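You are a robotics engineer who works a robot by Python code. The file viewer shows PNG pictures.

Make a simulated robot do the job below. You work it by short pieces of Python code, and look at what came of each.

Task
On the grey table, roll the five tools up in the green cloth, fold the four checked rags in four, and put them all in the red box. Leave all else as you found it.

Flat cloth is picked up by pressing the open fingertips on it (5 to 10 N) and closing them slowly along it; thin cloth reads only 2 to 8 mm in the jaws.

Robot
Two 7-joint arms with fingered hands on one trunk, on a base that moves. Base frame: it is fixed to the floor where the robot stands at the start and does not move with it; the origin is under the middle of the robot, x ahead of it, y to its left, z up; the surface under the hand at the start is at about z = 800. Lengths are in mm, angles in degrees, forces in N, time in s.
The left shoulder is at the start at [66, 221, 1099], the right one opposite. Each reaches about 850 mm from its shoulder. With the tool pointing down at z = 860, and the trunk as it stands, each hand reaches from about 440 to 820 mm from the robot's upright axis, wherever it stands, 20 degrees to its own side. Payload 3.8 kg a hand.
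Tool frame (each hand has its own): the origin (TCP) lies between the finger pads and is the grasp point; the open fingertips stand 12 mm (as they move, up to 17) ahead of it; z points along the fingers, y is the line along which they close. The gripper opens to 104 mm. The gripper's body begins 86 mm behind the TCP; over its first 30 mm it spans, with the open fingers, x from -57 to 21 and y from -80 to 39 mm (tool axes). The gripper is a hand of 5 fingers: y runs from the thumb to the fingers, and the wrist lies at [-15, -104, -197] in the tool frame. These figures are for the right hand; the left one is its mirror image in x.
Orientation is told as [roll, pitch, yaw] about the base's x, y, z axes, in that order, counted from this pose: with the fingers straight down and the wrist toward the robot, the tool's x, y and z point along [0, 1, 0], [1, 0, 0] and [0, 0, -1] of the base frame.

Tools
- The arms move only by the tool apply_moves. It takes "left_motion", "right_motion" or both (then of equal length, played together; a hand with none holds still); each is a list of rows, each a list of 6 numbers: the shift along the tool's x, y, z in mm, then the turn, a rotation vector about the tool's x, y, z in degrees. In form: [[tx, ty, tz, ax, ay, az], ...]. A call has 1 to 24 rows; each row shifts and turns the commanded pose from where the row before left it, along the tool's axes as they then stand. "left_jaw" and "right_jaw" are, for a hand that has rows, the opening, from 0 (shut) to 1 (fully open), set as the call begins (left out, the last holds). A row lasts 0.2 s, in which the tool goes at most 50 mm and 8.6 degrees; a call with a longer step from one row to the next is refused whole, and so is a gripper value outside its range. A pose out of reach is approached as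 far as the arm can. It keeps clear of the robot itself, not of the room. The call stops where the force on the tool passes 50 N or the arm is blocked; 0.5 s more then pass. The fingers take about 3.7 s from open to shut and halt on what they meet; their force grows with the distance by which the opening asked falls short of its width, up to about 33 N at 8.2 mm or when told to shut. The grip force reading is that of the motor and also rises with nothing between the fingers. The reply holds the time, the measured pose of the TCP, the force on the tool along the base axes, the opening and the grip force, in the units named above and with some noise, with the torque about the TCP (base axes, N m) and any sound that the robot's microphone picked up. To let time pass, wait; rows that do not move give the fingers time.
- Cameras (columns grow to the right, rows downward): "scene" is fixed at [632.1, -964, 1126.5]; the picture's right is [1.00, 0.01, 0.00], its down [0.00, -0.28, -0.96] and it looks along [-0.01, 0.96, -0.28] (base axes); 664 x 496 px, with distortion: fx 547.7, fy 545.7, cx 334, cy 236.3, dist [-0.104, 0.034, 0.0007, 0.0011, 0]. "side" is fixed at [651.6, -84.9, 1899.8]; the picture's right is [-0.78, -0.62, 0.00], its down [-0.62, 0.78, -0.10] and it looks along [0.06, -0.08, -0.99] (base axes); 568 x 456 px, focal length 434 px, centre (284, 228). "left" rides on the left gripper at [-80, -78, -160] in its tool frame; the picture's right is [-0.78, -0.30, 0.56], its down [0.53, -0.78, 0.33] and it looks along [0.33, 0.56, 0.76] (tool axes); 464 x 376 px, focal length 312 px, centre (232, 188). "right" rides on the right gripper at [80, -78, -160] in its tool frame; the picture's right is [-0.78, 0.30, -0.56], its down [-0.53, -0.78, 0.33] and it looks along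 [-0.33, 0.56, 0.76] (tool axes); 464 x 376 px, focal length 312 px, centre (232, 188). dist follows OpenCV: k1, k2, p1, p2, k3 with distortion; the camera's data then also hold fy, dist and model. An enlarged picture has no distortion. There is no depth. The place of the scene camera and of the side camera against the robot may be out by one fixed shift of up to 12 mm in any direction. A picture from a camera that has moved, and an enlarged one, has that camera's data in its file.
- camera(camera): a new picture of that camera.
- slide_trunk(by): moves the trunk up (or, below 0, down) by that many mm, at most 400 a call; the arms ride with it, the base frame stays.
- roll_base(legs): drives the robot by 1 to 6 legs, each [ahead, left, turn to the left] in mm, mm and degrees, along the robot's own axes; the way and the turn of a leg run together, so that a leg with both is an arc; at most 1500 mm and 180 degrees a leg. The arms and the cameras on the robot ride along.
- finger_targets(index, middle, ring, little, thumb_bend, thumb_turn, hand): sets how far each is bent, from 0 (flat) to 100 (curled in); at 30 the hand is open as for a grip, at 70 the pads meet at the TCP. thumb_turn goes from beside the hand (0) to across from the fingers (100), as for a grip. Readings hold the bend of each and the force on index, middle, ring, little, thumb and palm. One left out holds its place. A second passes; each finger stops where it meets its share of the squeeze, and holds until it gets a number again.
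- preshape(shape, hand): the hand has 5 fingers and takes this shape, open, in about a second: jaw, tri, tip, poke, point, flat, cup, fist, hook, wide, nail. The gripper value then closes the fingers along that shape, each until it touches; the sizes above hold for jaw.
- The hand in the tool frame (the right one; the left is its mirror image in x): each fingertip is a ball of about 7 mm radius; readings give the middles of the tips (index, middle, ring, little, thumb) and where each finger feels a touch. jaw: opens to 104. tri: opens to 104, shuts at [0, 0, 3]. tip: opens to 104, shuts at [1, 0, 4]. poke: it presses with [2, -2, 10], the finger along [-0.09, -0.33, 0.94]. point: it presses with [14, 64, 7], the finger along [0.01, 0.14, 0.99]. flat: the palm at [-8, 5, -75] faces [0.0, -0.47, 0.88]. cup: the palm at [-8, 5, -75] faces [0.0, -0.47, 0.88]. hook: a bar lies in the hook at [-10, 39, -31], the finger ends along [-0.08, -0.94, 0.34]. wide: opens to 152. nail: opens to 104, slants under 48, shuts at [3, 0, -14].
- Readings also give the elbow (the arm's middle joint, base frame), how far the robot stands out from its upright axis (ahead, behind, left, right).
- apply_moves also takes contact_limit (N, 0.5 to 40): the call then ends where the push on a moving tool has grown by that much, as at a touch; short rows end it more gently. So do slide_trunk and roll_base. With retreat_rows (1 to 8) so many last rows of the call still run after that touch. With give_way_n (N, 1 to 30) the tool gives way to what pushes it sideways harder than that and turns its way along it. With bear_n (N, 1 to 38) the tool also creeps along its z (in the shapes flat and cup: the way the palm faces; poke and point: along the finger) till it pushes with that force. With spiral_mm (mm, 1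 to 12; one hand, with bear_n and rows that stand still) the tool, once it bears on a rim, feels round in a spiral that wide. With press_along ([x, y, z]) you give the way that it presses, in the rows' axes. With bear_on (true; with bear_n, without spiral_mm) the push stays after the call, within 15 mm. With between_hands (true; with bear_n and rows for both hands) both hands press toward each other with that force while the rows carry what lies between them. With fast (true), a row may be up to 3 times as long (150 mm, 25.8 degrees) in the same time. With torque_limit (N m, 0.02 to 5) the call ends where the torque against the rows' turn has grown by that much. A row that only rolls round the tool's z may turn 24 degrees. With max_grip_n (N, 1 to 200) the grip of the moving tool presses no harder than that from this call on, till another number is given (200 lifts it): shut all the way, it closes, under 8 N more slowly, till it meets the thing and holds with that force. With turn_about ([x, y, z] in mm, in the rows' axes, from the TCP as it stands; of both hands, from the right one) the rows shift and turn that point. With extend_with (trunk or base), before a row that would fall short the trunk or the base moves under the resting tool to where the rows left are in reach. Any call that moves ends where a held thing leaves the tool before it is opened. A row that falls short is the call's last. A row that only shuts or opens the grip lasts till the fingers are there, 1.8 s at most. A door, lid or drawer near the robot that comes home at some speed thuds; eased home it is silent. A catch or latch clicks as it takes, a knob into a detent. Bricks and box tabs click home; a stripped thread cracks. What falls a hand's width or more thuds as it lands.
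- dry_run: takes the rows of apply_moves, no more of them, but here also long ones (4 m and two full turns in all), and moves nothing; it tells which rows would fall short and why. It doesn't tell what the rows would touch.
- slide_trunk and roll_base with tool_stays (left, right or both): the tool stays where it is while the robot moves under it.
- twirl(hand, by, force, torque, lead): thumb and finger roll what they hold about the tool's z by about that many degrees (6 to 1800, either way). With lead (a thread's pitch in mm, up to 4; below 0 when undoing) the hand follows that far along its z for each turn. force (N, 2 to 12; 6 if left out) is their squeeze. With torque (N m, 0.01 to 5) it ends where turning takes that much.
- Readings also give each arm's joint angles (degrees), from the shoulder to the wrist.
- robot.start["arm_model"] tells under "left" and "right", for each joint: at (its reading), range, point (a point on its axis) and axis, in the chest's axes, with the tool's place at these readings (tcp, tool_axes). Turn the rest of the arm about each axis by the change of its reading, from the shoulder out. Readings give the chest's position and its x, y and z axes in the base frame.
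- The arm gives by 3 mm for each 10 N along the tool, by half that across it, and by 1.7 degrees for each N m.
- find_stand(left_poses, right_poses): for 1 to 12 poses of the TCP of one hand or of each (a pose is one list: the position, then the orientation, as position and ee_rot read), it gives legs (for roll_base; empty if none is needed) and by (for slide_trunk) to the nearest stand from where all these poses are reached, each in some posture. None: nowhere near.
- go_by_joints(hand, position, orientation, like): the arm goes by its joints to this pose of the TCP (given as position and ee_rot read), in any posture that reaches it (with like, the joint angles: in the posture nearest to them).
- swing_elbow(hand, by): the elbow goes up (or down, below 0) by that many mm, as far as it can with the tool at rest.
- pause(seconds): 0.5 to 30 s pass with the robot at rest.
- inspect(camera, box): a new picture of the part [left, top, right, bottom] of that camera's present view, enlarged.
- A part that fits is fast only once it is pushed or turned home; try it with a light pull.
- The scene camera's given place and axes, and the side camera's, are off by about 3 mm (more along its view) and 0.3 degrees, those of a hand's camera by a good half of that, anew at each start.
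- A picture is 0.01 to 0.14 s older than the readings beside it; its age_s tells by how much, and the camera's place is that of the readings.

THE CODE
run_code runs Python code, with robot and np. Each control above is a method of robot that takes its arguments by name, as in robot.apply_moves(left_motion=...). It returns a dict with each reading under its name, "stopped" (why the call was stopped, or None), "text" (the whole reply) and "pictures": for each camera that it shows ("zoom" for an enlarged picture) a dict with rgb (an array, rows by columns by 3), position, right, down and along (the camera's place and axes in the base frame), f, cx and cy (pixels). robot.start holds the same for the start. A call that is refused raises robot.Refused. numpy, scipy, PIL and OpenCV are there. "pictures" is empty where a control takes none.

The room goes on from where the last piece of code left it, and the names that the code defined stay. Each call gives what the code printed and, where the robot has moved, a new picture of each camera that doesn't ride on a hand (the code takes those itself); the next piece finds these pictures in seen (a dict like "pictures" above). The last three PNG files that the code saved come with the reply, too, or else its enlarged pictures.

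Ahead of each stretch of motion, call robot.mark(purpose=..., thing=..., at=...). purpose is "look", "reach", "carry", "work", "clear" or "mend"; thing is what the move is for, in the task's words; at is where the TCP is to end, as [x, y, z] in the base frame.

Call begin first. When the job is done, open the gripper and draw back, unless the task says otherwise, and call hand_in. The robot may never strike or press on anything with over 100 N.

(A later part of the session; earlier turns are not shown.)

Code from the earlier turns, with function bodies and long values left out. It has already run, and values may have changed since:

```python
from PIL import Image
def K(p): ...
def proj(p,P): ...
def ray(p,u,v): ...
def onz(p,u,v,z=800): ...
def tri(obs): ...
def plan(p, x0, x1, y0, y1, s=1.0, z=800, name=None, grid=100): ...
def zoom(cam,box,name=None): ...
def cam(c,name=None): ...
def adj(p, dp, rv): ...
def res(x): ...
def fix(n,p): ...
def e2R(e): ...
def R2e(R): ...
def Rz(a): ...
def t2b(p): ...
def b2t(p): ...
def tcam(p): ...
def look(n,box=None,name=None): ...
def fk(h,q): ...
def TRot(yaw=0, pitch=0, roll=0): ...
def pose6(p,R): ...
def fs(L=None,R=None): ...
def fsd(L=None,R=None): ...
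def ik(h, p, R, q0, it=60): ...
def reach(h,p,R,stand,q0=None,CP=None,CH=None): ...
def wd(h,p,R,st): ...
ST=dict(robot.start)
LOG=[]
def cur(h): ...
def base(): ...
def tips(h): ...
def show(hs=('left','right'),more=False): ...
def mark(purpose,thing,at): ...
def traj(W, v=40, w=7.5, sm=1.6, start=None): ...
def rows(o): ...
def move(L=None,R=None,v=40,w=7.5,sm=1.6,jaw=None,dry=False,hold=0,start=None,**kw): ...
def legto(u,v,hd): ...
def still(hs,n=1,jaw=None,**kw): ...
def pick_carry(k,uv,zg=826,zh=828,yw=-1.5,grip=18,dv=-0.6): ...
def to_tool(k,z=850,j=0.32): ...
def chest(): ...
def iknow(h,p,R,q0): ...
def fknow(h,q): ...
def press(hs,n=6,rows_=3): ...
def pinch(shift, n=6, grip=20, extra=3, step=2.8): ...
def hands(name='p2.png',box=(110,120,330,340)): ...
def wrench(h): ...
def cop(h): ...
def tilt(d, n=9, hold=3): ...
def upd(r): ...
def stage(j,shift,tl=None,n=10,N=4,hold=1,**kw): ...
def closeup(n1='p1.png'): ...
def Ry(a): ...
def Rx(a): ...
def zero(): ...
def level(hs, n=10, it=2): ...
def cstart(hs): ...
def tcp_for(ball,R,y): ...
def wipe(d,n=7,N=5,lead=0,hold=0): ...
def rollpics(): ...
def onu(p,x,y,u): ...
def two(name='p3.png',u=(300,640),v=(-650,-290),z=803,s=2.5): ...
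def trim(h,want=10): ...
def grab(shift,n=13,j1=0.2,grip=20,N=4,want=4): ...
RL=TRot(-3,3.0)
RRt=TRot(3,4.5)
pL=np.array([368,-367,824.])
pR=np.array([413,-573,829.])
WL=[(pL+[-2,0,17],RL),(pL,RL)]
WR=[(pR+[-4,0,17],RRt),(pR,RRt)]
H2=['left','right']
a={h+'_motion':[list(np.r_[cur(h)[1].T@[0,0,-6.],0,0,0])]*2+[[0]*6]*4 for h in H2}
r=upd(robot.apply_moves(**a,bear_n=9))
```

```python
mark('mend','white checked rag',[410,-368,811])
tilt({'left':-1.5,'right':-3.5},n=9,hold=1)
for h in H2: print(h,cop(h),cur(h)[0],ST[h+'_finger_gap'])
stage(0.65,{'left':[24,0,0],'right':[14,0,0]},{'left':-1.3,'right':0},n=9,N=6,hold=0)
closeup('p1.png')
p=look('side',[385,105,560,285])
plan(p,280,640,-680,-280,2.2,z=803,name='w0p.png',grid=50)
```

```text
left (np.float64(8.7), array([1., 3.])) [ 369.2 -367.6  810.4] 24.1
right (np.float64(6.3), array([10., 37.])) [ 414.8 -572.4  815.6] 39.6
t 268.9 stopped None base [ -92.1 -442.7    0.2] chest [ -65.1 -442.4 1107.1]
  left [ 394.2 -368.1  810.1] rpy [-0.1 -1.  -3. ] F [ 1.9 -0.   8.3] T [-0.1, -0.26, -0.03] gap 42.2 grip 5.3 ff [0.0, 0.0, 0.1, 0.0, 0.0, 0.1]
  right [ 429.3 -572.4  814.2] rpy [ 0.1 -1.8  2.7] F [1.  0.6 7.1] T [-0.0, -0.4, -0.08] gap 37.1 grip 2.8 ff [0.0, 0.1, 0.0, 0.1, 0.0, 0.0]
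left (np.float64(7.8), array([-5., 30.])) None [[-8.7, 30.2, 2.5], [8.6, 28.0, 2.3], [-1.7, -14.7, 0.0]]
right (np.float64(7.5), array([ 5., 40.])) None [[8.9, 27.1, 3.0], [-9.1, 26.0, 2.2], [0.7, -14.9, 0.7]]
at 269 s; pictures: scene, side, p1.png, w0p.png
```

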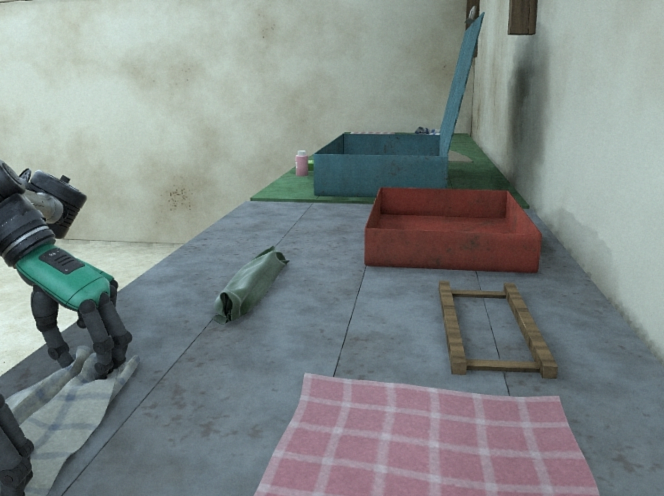

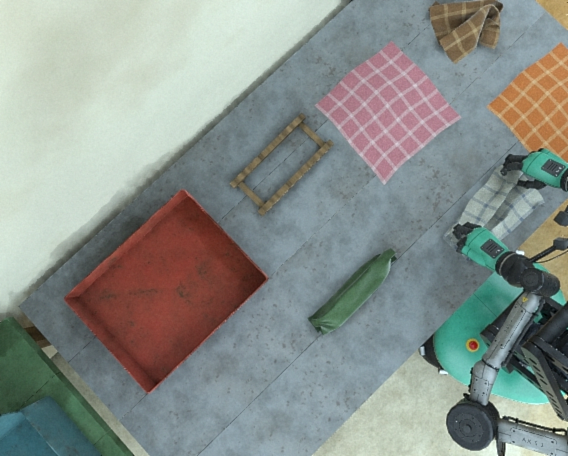

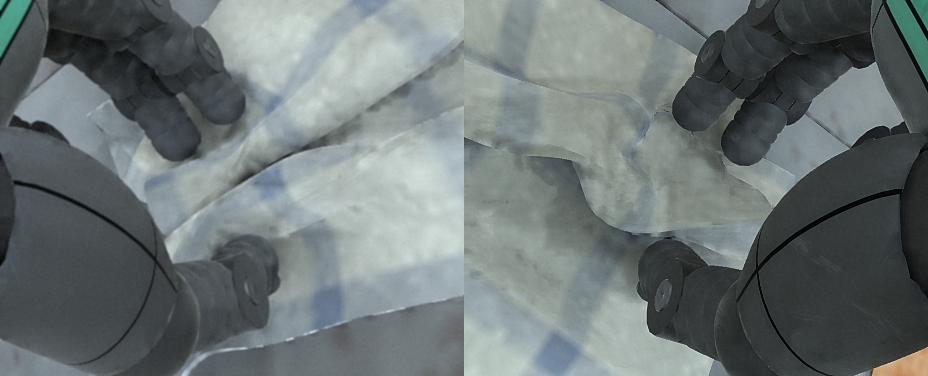

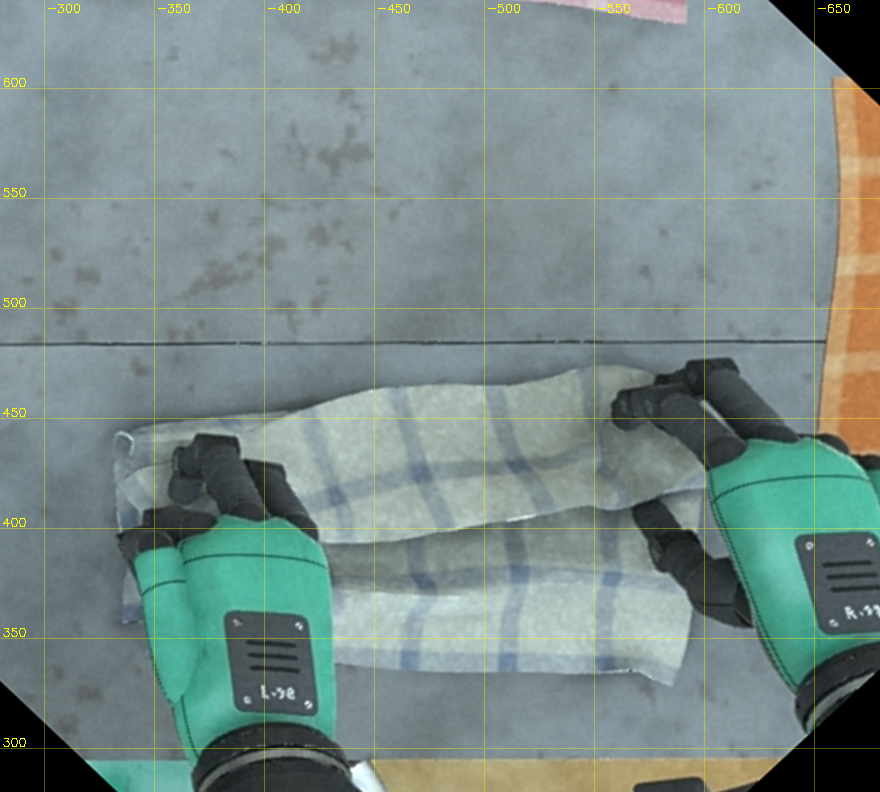

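```python
print(LOG[-1].get('stopped'), [ (k,v) for k,v in ST.items() if 'bend' in k])
a={h+'_motion':[list(np.r_[cur(h)[1].T@[1.5,0,1.2],0,0,0])]*2+[list(np.r_[cur(h)[1].T@[2.,0,0],0,0,0])]*5 for h in H2}
r=upd(robot.apply_moves(**a,bear_n=3,left_jaw=0.8,right_jaw=0.8)); print(r['text'])
show()
for h in H2: print(h,cop(h),ST.get(h+'_touch'),tips(h)[[0,1,4]].round(1).tolist())
closeup('p1.png')
p=look('side',[385,105,560,285])
plan(p,280,640,-680,-280,2.2,z=803,name='w0p.png',grid=50)
```

```text
None [('left_bend', [52.0, 55.0, 98.0, 99.0, 60.0, 100.0]), ('right_bend', [55.0, 56.0, 100.0, 100.0, 60.0, 100.0])]
t: 271.2
left_position: [349.3, -421.3, 810.8]
left_ee_rot: [0.0, -0.7, -11.2]
left_contact_force: [0.5, 0.0, 3.7]
left_torque: [-0.07, -0.17, -0.04]
left_finger_gap: 61.6
left_gripper_force: 1.8
left_shape: tri
left_bend: [47.0, 44.0, 99.0, 100.0, 46.0, 100.0]
left_finger forces: [0.0, 0.0, 0.0, 0.0, 0.0, 0.1]
left_fingertips: [[-9.1, 37.4, 3.4], [8.2, 40.7, 3.0], [25.4, -7.0, -62.1], [35.7, -7.9, -66.8], [0.3, -35.9, 2.7]]
left_joint angles: [53.2, 36.7, -56.6, 120.0, 24.1, -88.5, 58.7]
left_elbow: [140.0, -86.2, 925.3]
right_position: [354.7, -629.8, 814.8]
right_ee_rot: [0.0, -0.9, -5.4]
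right_contact_force: [-1.1, 0.8, 5.4]
right_torque: [-0.04, 0.0, -0.03]
right_finger_gap: 60.1
right_gripper_force: 2.7
right_shape: tri
right_bend: [47.0, 45.0, 100.0, 100.0, 47.0, 100.0]
right_finger forces: [0.0, 0.0, 0.0, 0.0, 0.0, 0.0]
right_fingertips: [[8.5, 35.8, 4.2], [-8.2, 39.8, 3.8], [-25.4, -6.9, -61.7], [-36.4, -7.6, -67.5], [-0.2, -36.4, 3.0]]
right_joint angles: [53.0, 44.7, -51.5, 117.0, 30.5, -81.3, 53.3]
right_elbow: [17.8, -862.1, 945.0]
left joints allow a turn about the tool's z of: [220.0, -40.0]
right joints allow a turn about the tool's z of: [50.0, -210.0]
trunk travel left (down, up): [-182.0, 274.0]
robot x, y, heading: [-154.4, -425.0, -8.0]
stands out: [600.0, 370.0, 440.0, 490.0]
chest position: [-127.3, -428.7, 1107.1]
chest axes: [[0.9718, -0.1325, -0.1953], [0.1351, 0.9908, -0.0001], [0.1935, -0.0263, 0.9807]]
t 271.2 stopped None base [ -92.2 -442.7    0.2] chest [ -64.9 -442.5 1107.1]
  left [ 405.8 -367.2  810.8] rpy [ 0.  -0.7 -3. ] F [0.5 0.1 3.7] T [-0.05, -0.18, -0.04] gap 61.6 grip 1.8 ff [0.0, 0.0, 0.0, 0.0, 0.0, 0.1]
  right [ 440.9 -572.8  814.8] rpy [-0.  -0.9  2.8] F [-1.2  0.6  5.4] T [-0.04, -0.01, -0.03] gap 60.1 grip 2.7 ff [0.0, 0.0, 0.0, 0.0, 0.0, 0.0]
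left (np.float64(3.2), array([ 6., 47.])) None [[442.7, -378.2, 807.9], [446.9, -361.1, 808.3], [370.0, -365.0, 807.7]]
right (np.float64(5.8), array([  4., -18.])) None [[476.3, -562.5, 811.2], [481.1, -579.0, 811.6], [404.6, -574.7, 811.2]]
at 271 s; pictures: scene, side, p1.png, w0p.png
```

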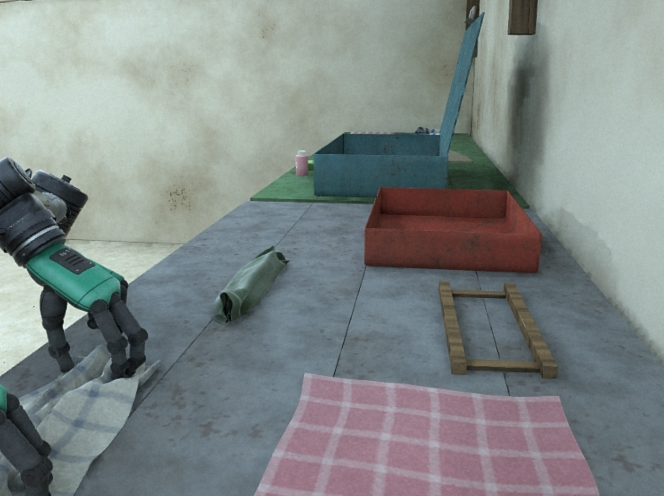

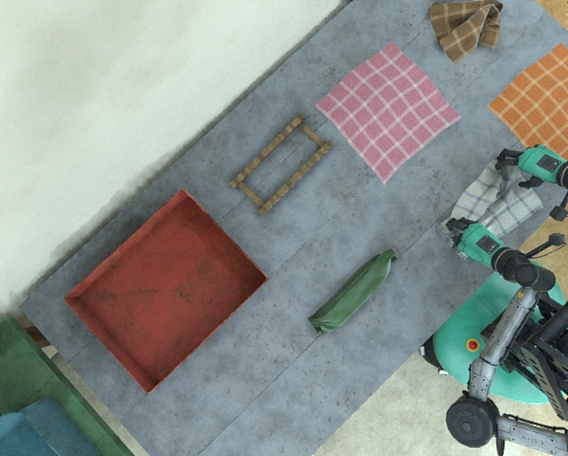

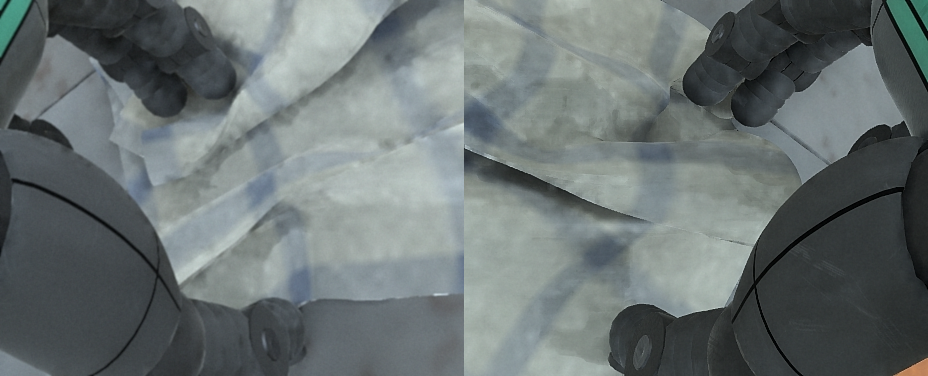

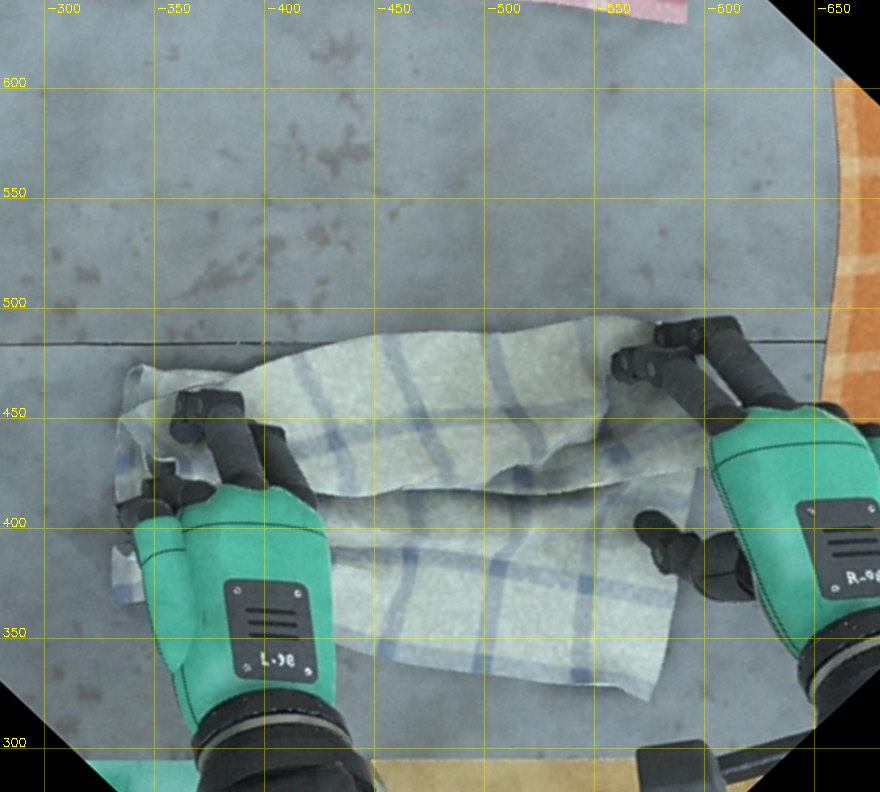

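```python
r=robot.camera(camera='left'); print([k for k in r.keys()][:40])
upd(r); show()
for h in H2: print(h,cop(h),ST.get(h+'_touch'),tips(h)[[0,1,4]].round(1).tolist())
Lp=look('left',[150,60,400,330]);Rp=look('right',[64,60,314,330])
Image.fromarray(np.hstack([Lp['rgb'],Rp['rgb']])).resize((1700,690),Image.LANCZOS).save('h.png')
two('p3.png',u=(300,540))
c=look('scene',[0,330,200,496],'c.png')
```

```text
['stopped', 'text', 'taken', 'pictures']
t 271.2 stopped None base [ -92.2 -442.7    0.2] chest [ -64.9 -442.5 1107.1]
  left [ 405.8 -367.2  810.8] rpy [ 0.  -0.7 -3. ] F [0.5 0.1 3.7] T [-0.05, -0.18, -0.04] gap 61.6 grip 1.8 ff [0.0, 0.0, 0.0, 0.0, 0.0, 0.1]
  right [ 440.9 -572.8  814.8] rpy [-0.  -0.9  2.8] F [-1.2  0.6  5.4] T [-0.04, -0.01, -0.03] gap 60.1 grip 2.7 ff [0.0, 0.0, 0.0, 0.0, 0.0, 0.0]
left (np.float64(3.2), array([ 6., 47.])) None [[442.7, -378.2, 807.9], [446.9, -361.1, 808.3], [370.0, -365.0, 807.7]]
right (np.float64(5.8), array([  4., -18.])) None [[476.3, -562.5, 811.2], [481.1, -579.0, 811.6], [404.6, -574.7, 811.2]]
at 271 s; pictures: h.png, p3.png, c.png
```

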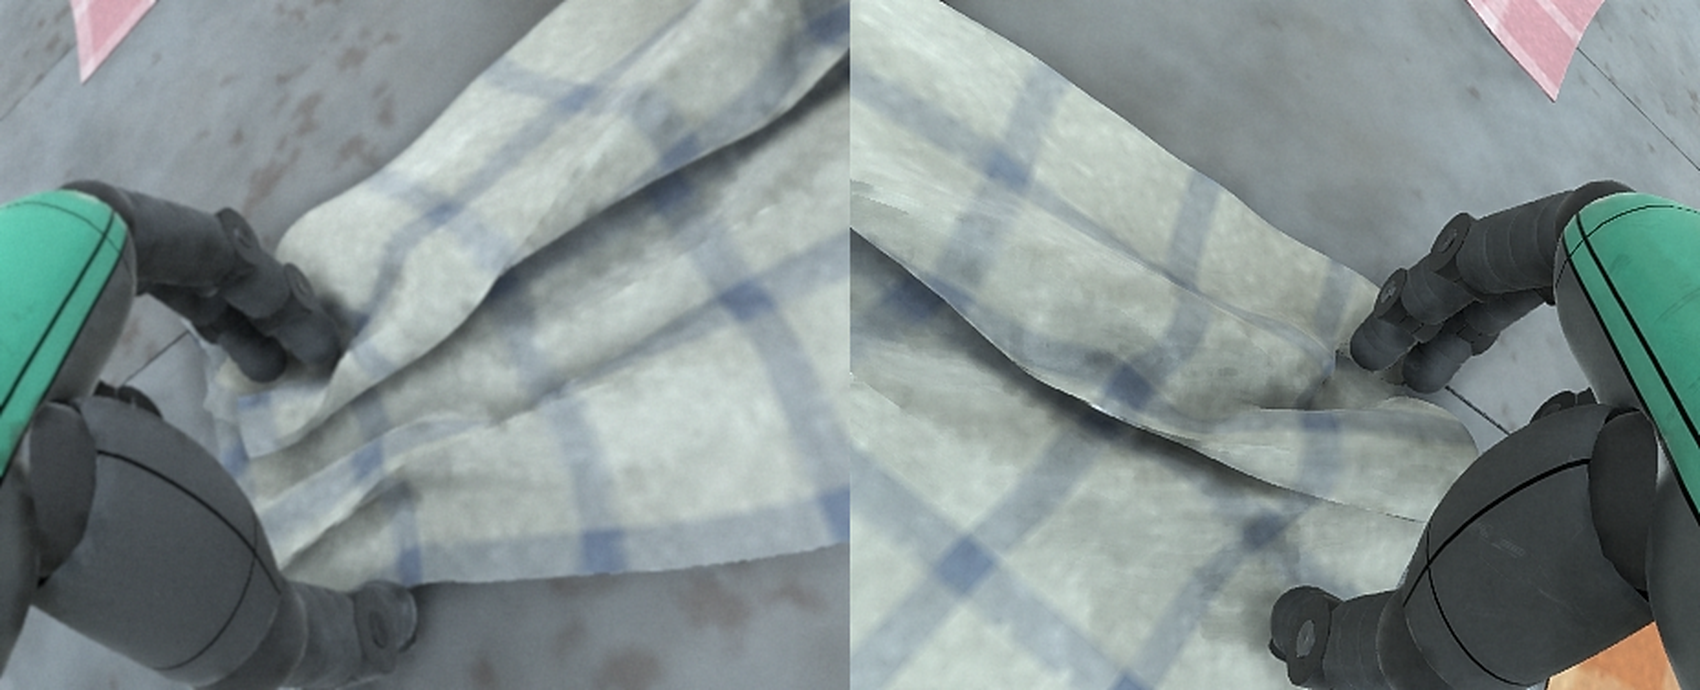

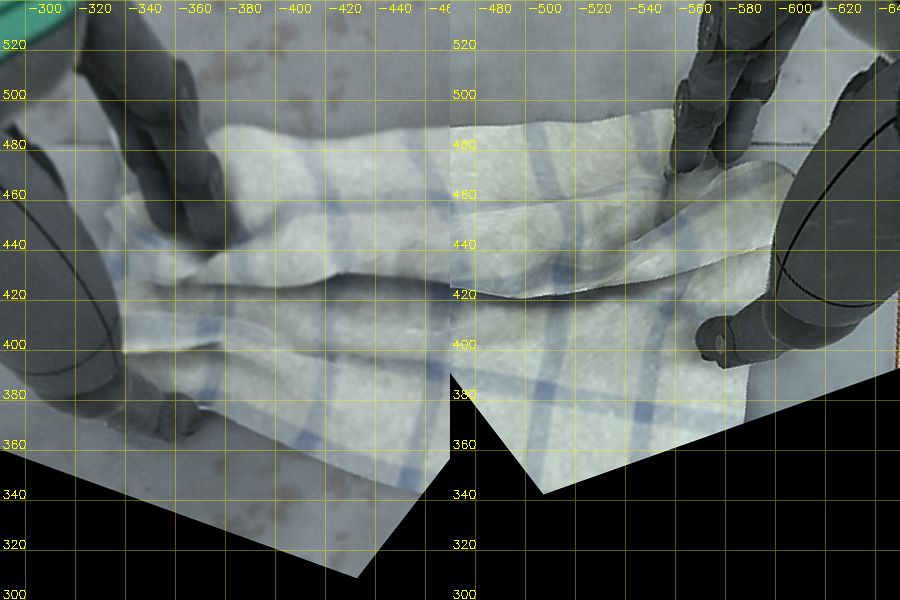

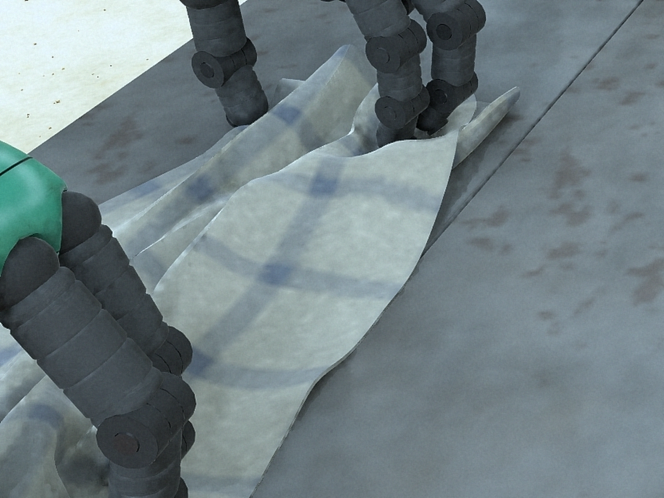

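```python
RL=TRot(-10,-0.6); RRt=TRot(8,0.3)
pL=np.array([391,-362,833.]); pR=np.array([372,-555,836.])
cl=cur('left')[0]; cr=cur('right')[0]
WL=[(cl+[-2,0,30],None),(pL+[0,0,6],RL),(pL,RL)]; WR=[(cr+[-6,2,30],None),(pR+[0,0,6],RRt),(pR,RRt)]
move(WL,WR,v=[14,25,12],dry=True)
mark('mend','white checked rag',pL)
move(WL,WR,v=[12,22,12],start=cstart(H2),jaw={'left':0.36,'right':0.48})
zero(); show()
print(tips('left')[[0,1,4]],tips('right')[[0,1,4]])
Lp=look('left',[150,100,400,330]);Rp=look('right',[64,100,314,330])
Image.fromarray(np.hstack([Lp['rgb'],Rp['rgb']])).resize((1700,690),Image.LANCZOS).save('h.png')
two('p3.png',u=(300,540))
c=look('scene',[0,330,200,496],'c.png')
```

```text
7 rows: ['every row is in reach']
STOPPED: stopped in row 3 (right hand): the held thing left the tool; the commanded pose is now the measured one
t 272.2 stopped stopped in row 3 (right hand): the held thing left the tool; the commanded pose is now the measured one base [ -92.2 -442.7    0.2] chest [ -64.4 -442.3 1107.1]
  left [ 404.2 -367.   831.2] rpy [-0.  -0.3 -3. ] F [-0.2  0.3  0.2] T [-0.04, -0.02, -0.01] gap 32.8 grip 0.1 ff [0.1, 0.1, 0.0, 0.0, 0.0, 0.1]
  right [ 437.  -571.5  835.8] rpy [ 0.  -1.   2.8] F [-0.5  0.4 -0.4] T [-0.05, -0.09, -0.05] gap 45.1 grip 0.1 ff [0.0, 0.0, 0.0, 0.0, 0.0, 0.1]
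[[ 428.6 -377.4  828. ]
 [ 429.9 -359.7  826.9]
 [ 379.8 -366.2  828.5]] [[ 468.9 -560.5  832.5]
 [ 469.  -579.5  831.9]
 [ 404.8 -573.5  832.3]]
at 272 s; pictures: scene, side, h.png, p3.png, c.png
```

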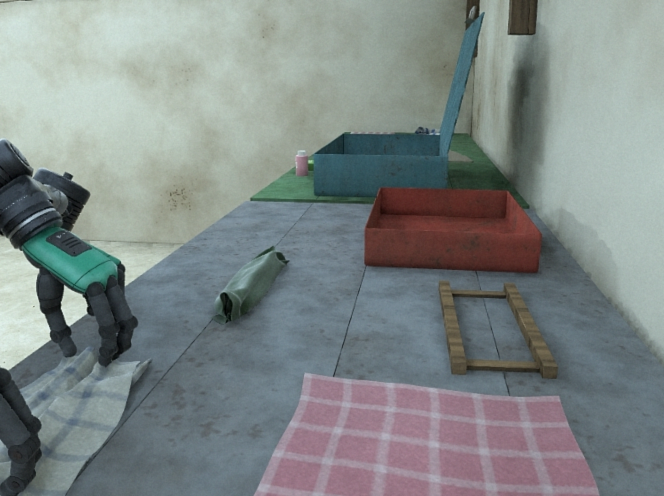

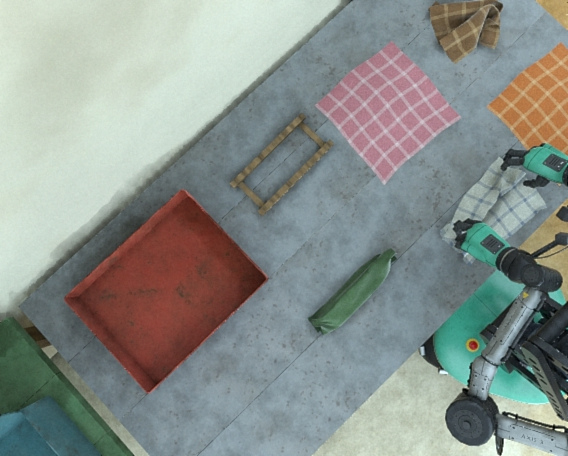

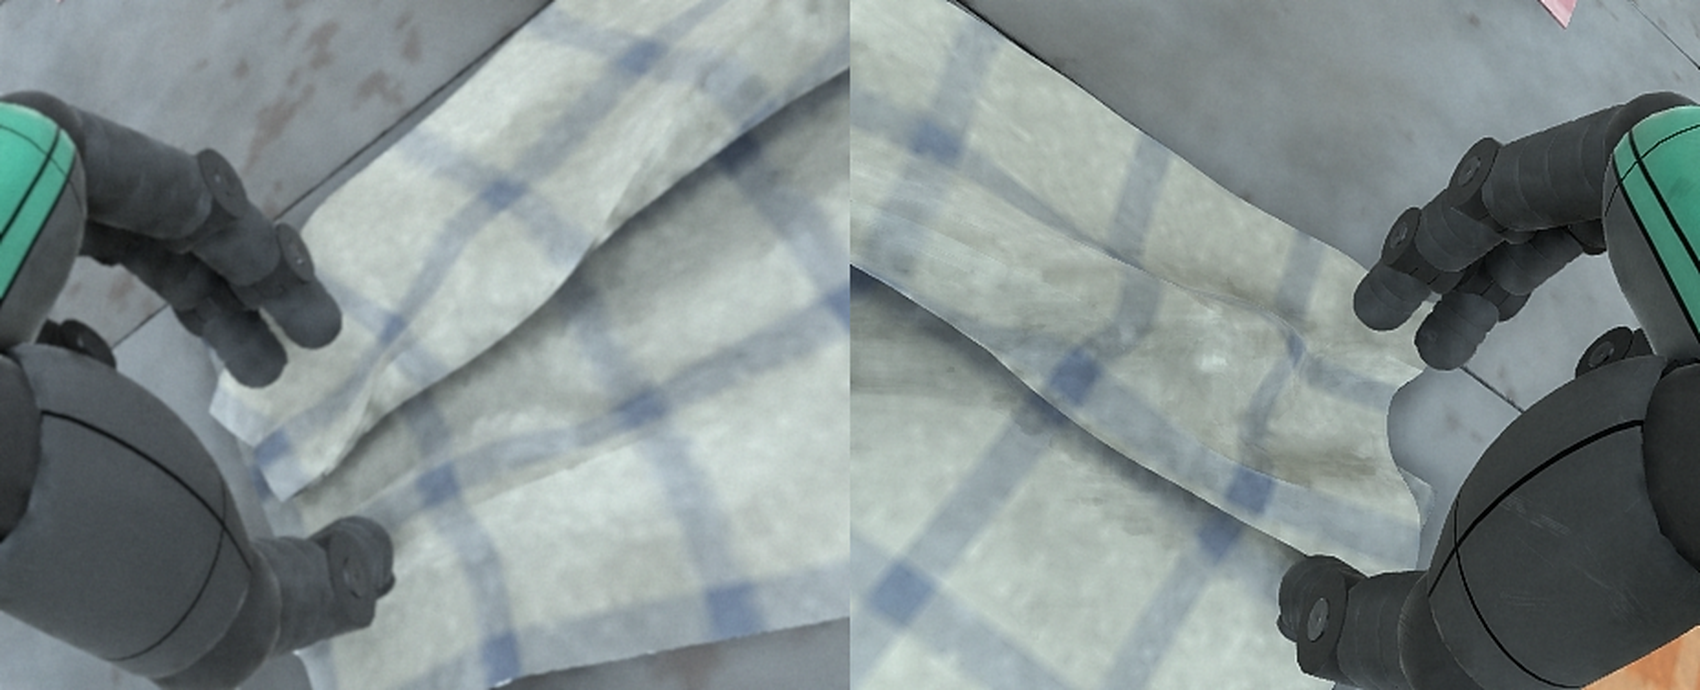

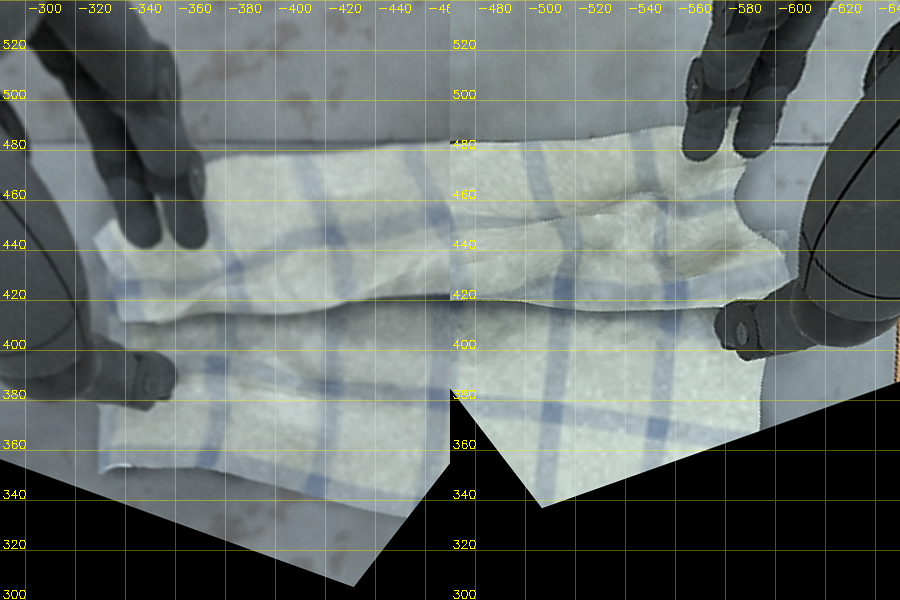

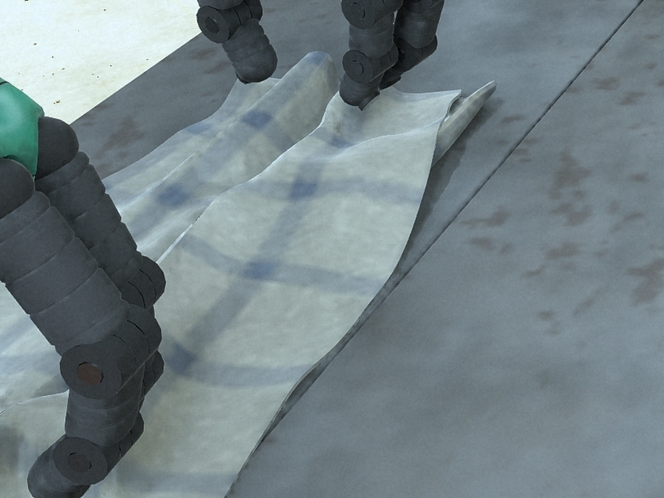

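```python
RL=TRot(-12,-0.6); RRt=TRot(10,0.3)
pL=np.array([375,-375,829.]); pR=np.array([368,-556,828.])
cl=cur('left')[0]; cr=cur('right')[0]
WL=[(cl+[-8,-2,8],None),(pL+[0,0,9],RL),(pL,RL)]; WR=[(cr+[-18,4,8],None),(pR+[0,0,12],RRt),(pR,RRt)]
t=move(WL,WR,v=[14,25,12],dry=True)
if 'every row' in t:
    mark('mend','white checked rag',pL)
    move(WL,WR,v=[16,22,12],jaw={'left':0.31,'right':0.48})
zero(); show()
print(tips('left')[[0,1,4]],tips('right')[[0,1,4]])
Lp=look('left',[150,100,400,330]);Rp=look('right',[64,100,314,330])
Image.fromarray(np.hstack([Lp['rgb'],Rp['rgb']])).resize((1700,690),Image.LANCZOS).save('h.png')
two('p3.png',u=(300,540))
c=look('scene',[0,310,160,430],'c.png')
```

```text
6 rows: ['every row is in reach']
t 274.1 stopped None base [ -92.2 -442.7    0.2] chest [ -64.2 -442.3 1107.1]
  left [ 374.8 -375.9  828.7] rpy [ -0.2   0.5 -12.1] F [-0.1  0.2  0.5] T [-0.02, 0.01, 0.0] gap 31.1 grip 0.1 ff [0.0, 0.1, 0.0, 0.0, 0.0, 0.0]
  right [ 367.3 -556.4  828.3] rpy [-0.1 -0.1  9.9] F [-0.9  0.3 -0.3] T [-0.02, -0.13, -0.05] gap 49.8 grip 0.1 ff [0.0, 0.1, 0.0, 0.0, 0.0, 0.0]
[[ 394.9 -389.1  824.8]
 [ 398.8 -371.3  824.6]
 [ 350.9 -371.3  826.3]] [[ 397.6 -541.6  824.4]
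 [ 400.  -560.3  823.9]
 [ 334.8 -562.   825.6]]
at 274 s; pictures: scene, side, h.png, p3.png, c.png
```

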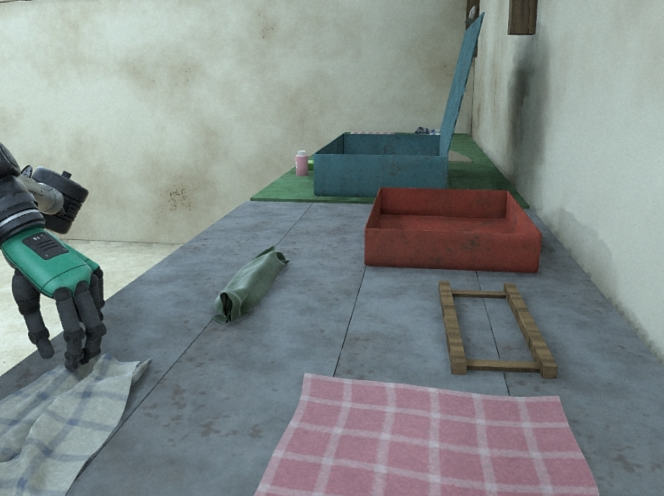

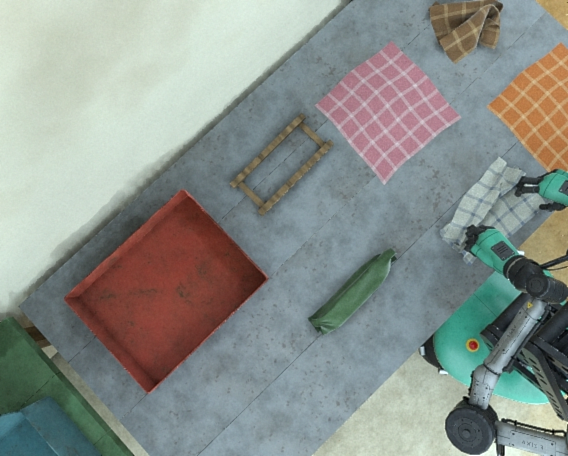

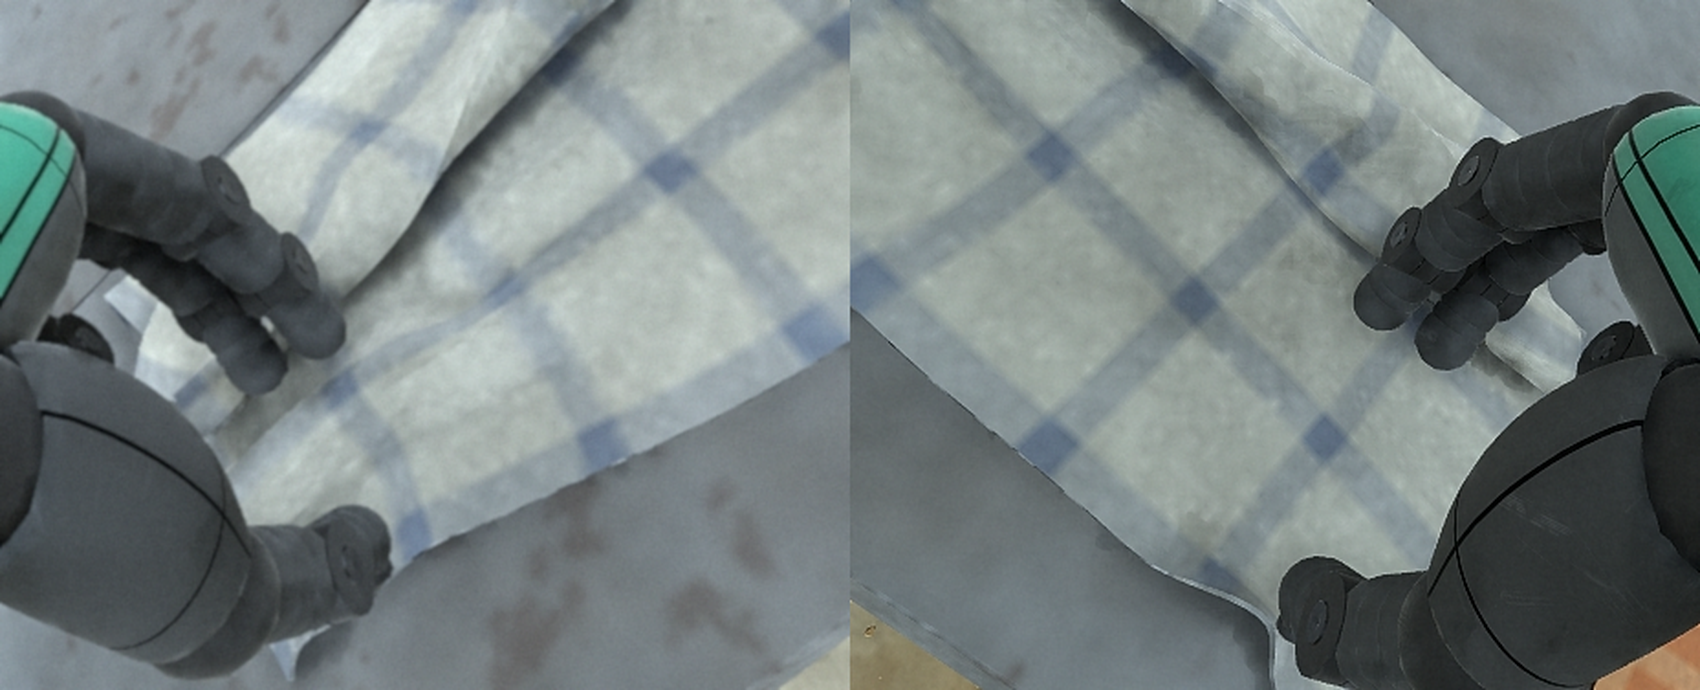

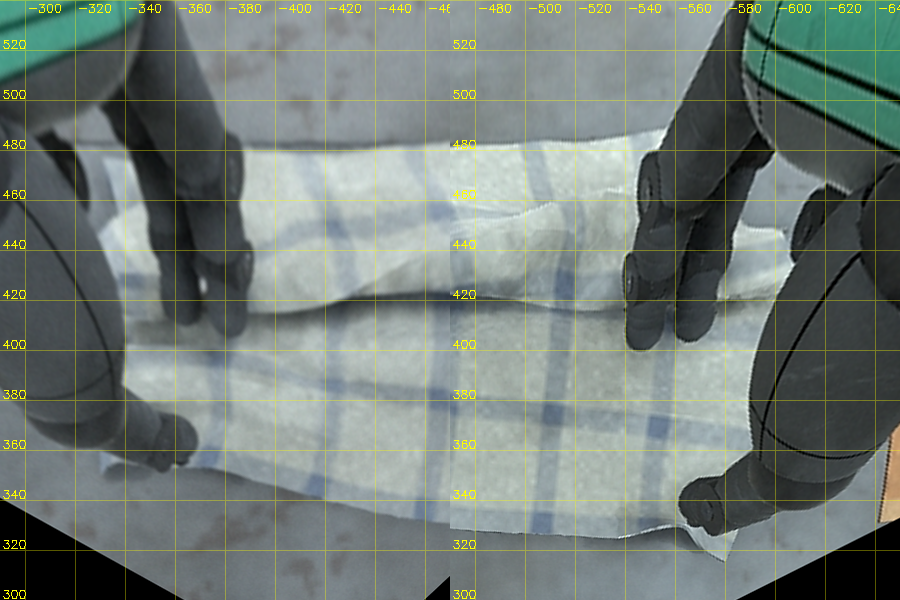

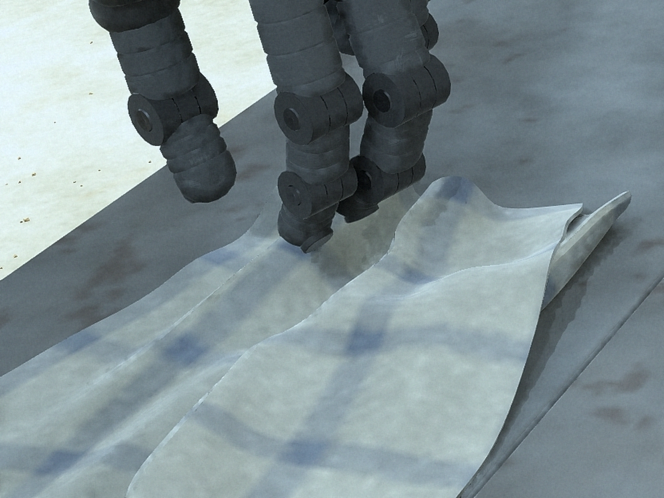

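```python
mark('mend','white checked rag',[380,-376,811])
a={'left_motion':[list(np.r_[cur('left')[1].T@[2.5,0,-8.],0,0,0])]*2+[[0]*6]*3,'right_motion':[list(np.r_[cur('right')[1].T@[1.5,0,-6.],0,0,0])]*2+[[0]*6]*3}
r=upd(robot.apply_moves(**a,bear_n=9)); print(r['stopped'])
show()
for h in H2: print(h,cop(h),ST.get(h+'_touch'),tips(h)[[0,1,4]].round(1).tolist())
closeup('p1.png')
c=look('scene',[0,310,160,430],'c.png')
```

```text
None
t 275.6 stopped None base [ -92.2 -442.7    0.2] chest [ -65.9 -442.2 1107.2]
  left [ 379.5 -375.9  810.1] rpy [ -0.3   0.4 -12.1] F [-1.7  1.  10.8] T [0.03, 0.24, 0.01] gap 32.6 grip 0.0 ff [0.0, 0.0, 0.0, 0.1, 0.0, 0.1]
  right [ 370.5 -555.1  814.1] rpy [-0.  -0.4 10. ] F [-0.4 -0.2 11.7] T [-0.09, 0.15, -0.02] gap 49.8 grip 0.0 ff [0.1, 0.1, 0.0, 0.1, 0.1, 0.0]
left (np.float64(10.3), array([ -0., -23.])) None [[399.5, -389.1, 806.3], [403.5, -371.4, 806.0], [355.8, -370.4, 807.3]]
right (np.float64(12.0), array([ -2., -24.])) None [[400.8, -540.2, 810.4], [403.2, -559.0, 809.8], [338.1, -561.7, 810.4]]
at 276 s; pictures: scene, side, p1.png, c.png
```

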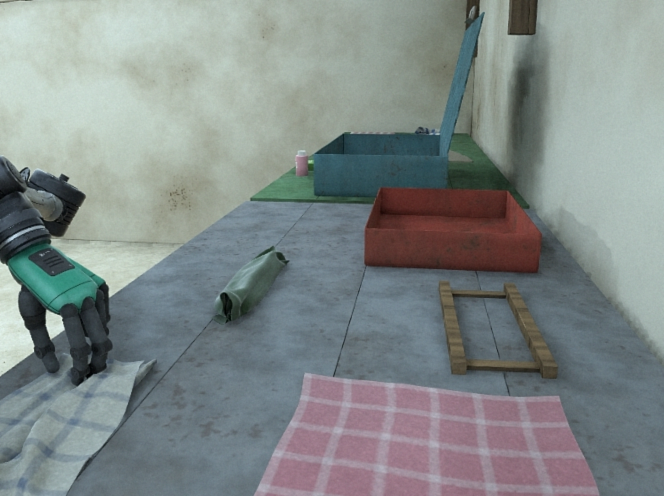

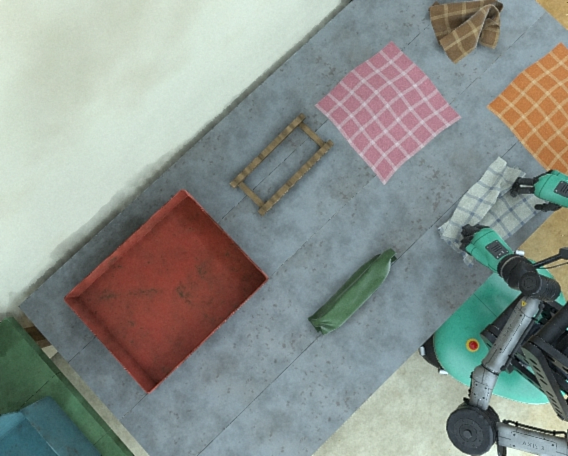

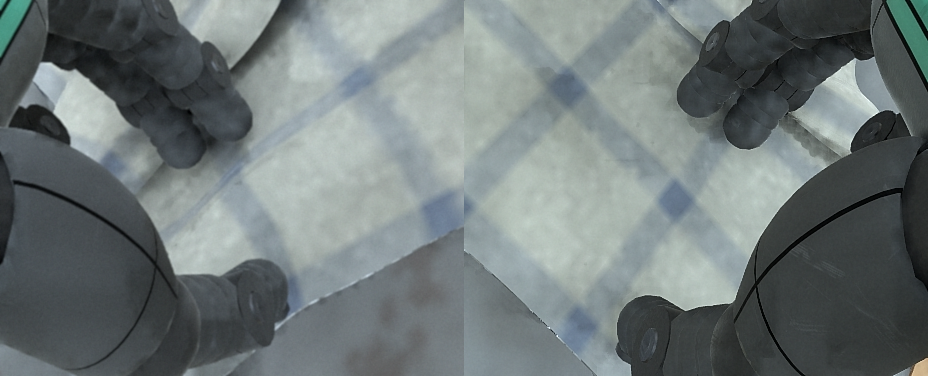

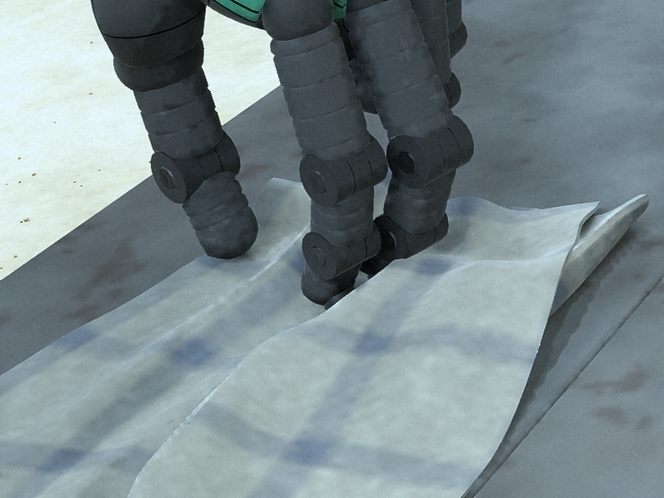

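```python
d={h:trim(h,4) for h in H2}
d['right']-=0.1
stage(0.2,{h:[0,0,0] for h in H2},d,n=12,N=4,hold=0)
closeup('p1.png')
c=look('scene',[0,310,160,430],'c.png')
```

```text
press left 10.3 [ -0. -23.] z 810.1 ff [0.0, 0.0, 0.0, 0.1, 0.0, 0.1] trim -0.82
  press right 12.0 [ -2. -24.] z 814.1 ff [0.1, 0.1, 0.0, 0.1, 0.1, 0.0] trim -0.57
t 277.0 stopped None base [ -92.1 -442.7    0.2] chest [ -65.1 -442.3 1107.3]
  left [ 380.9 -375.8  808. ] rpy [ -0.2   0.5 -12.2] F [ 1.2 -0.8  9.1] T [-0.11, -0.09, 0.01] gap 14.6 grip 3.4 ff [0.1, 0.0, 0.0, 0.0, 0.0, 0.0]
  right [ 371.2 -555.3  812.5] rpy [ 0.2 -0.3 10.1] F [0.5 1.4 6.2] T [0.0, -0.17, -0.06] gap 13.4 grip 6.6 ff [0.0, 0.0, 0.0, 0.0, 0.1, 0.1]
left (np.float64(8.6), array([-8., 13.])) None [[-7.6, 10.1, 2.2], [9.2, 11.1, 2.8], [-1.2, -6.0, -0.4]]
right (np.float64(6.5), array([3., 6.])) None [[8.0, 10.3, 2.3], [-9.2, 8.2, 0.9], [1.5, -4.4, -1.4]]
at 278 s; pictures: scene, side, p1.png, c.png
```

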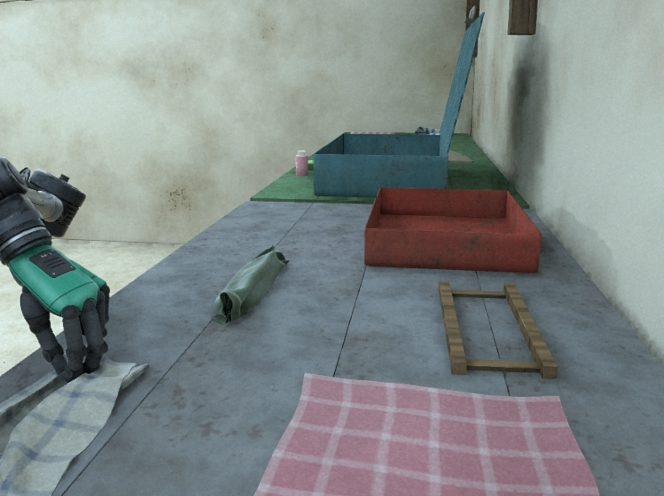

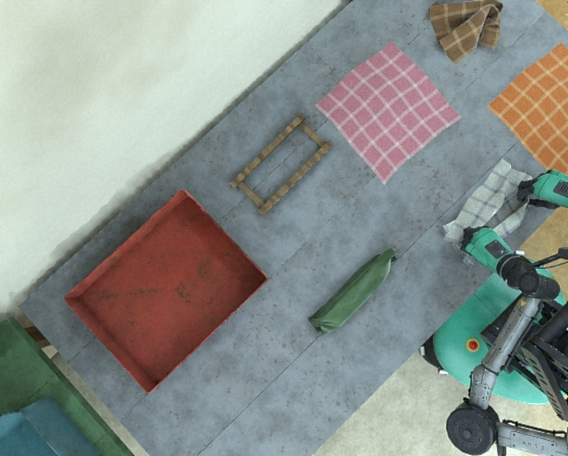

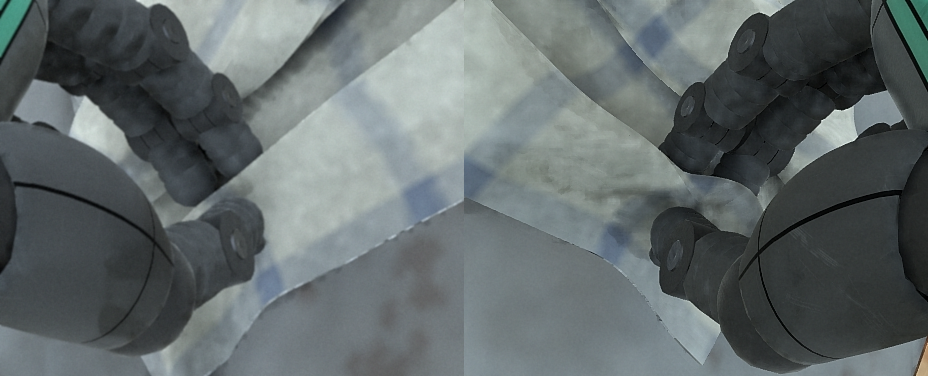

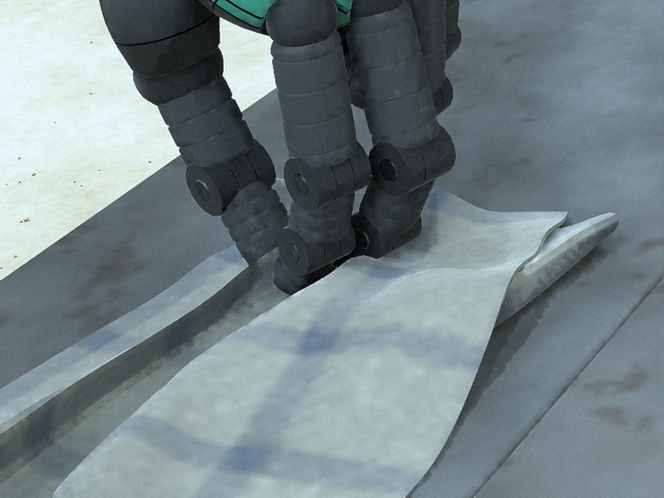

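```python
stage(0,{h:[0,0,0] for h in H2},n=7,N=2,hold=2,max_grip_n=20)
pl=cur('left')[0];pr=cur('right')[0]
move([(pl+[4,0,50],None)],[(pr+[8,0,50],None)],v=12,start=cstart(H2))
show()
closeup('p1.png')
c=look('scene',[0,290,200,460],'c.png')
```

```text
t 279.2 stopped None base [ -92.2 -442.7    0.2] chest [ -65.5 -442.4 1107.3]
  left [ 380.4 -376.6  809.7] rpy [ -0.2   0.8 -12.3] F [ 0.6 -2.1  9.2] T [-0.14, -0.02, -0.01] gap 4.8 grip 20.3 ff [0.0, 0.0, 0.0, 0.0, 0.1, 0.1]
  right [ 371.4 -554.9  813.1] rpy [ 0.3 -0.4 10.1] F [0.3 2.2 8.3] T [0.07, -0.13, -0.02] gap 4.7 grip 19.9 ff [0.1, 0.0, 0.1, 0.0, 0.1, 0.0]
left (np.float64(8.7), array([-13.,   6.])) None [[-8.0, 8.3, 2.5], [9.3, 7.9, 2.9], [-0.6, -4.6, 1.0]]
right (np.float64(8.6), array([10.,  2.])) None [[8.7, 6.9, 3.1], [-11.1, 4.1, 2.0], [0.7, -6.3, 1.1]]
t 281.1 stopped None base [ -92.2 -442.7    0.2] chest [ -64.  -442.3 1107.4]
  left [ 384.9 -376.2  860.8] rpy [  0.    1.3 -12.2] F [-0.1 -1.   0.2] T [-0.04, 0.0, 0.0] gap 1.6 grip 20.2 ff [0.0, 0.1, 0.1, 0.0, 0.1, 0.0]
  right [ 379.9 -555.   864.5] rpy [ 0.2  0.5 10.1] F [-1.   1.1 -0.2] T [0.04, -0.13, -0.03] gap 2.6 grip 19.8 ff [0.1, 0.0, 0.0, 0.0, 0.1, 0.0]
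at 281 s; pictures: scene, side, p1.png, c.png
```

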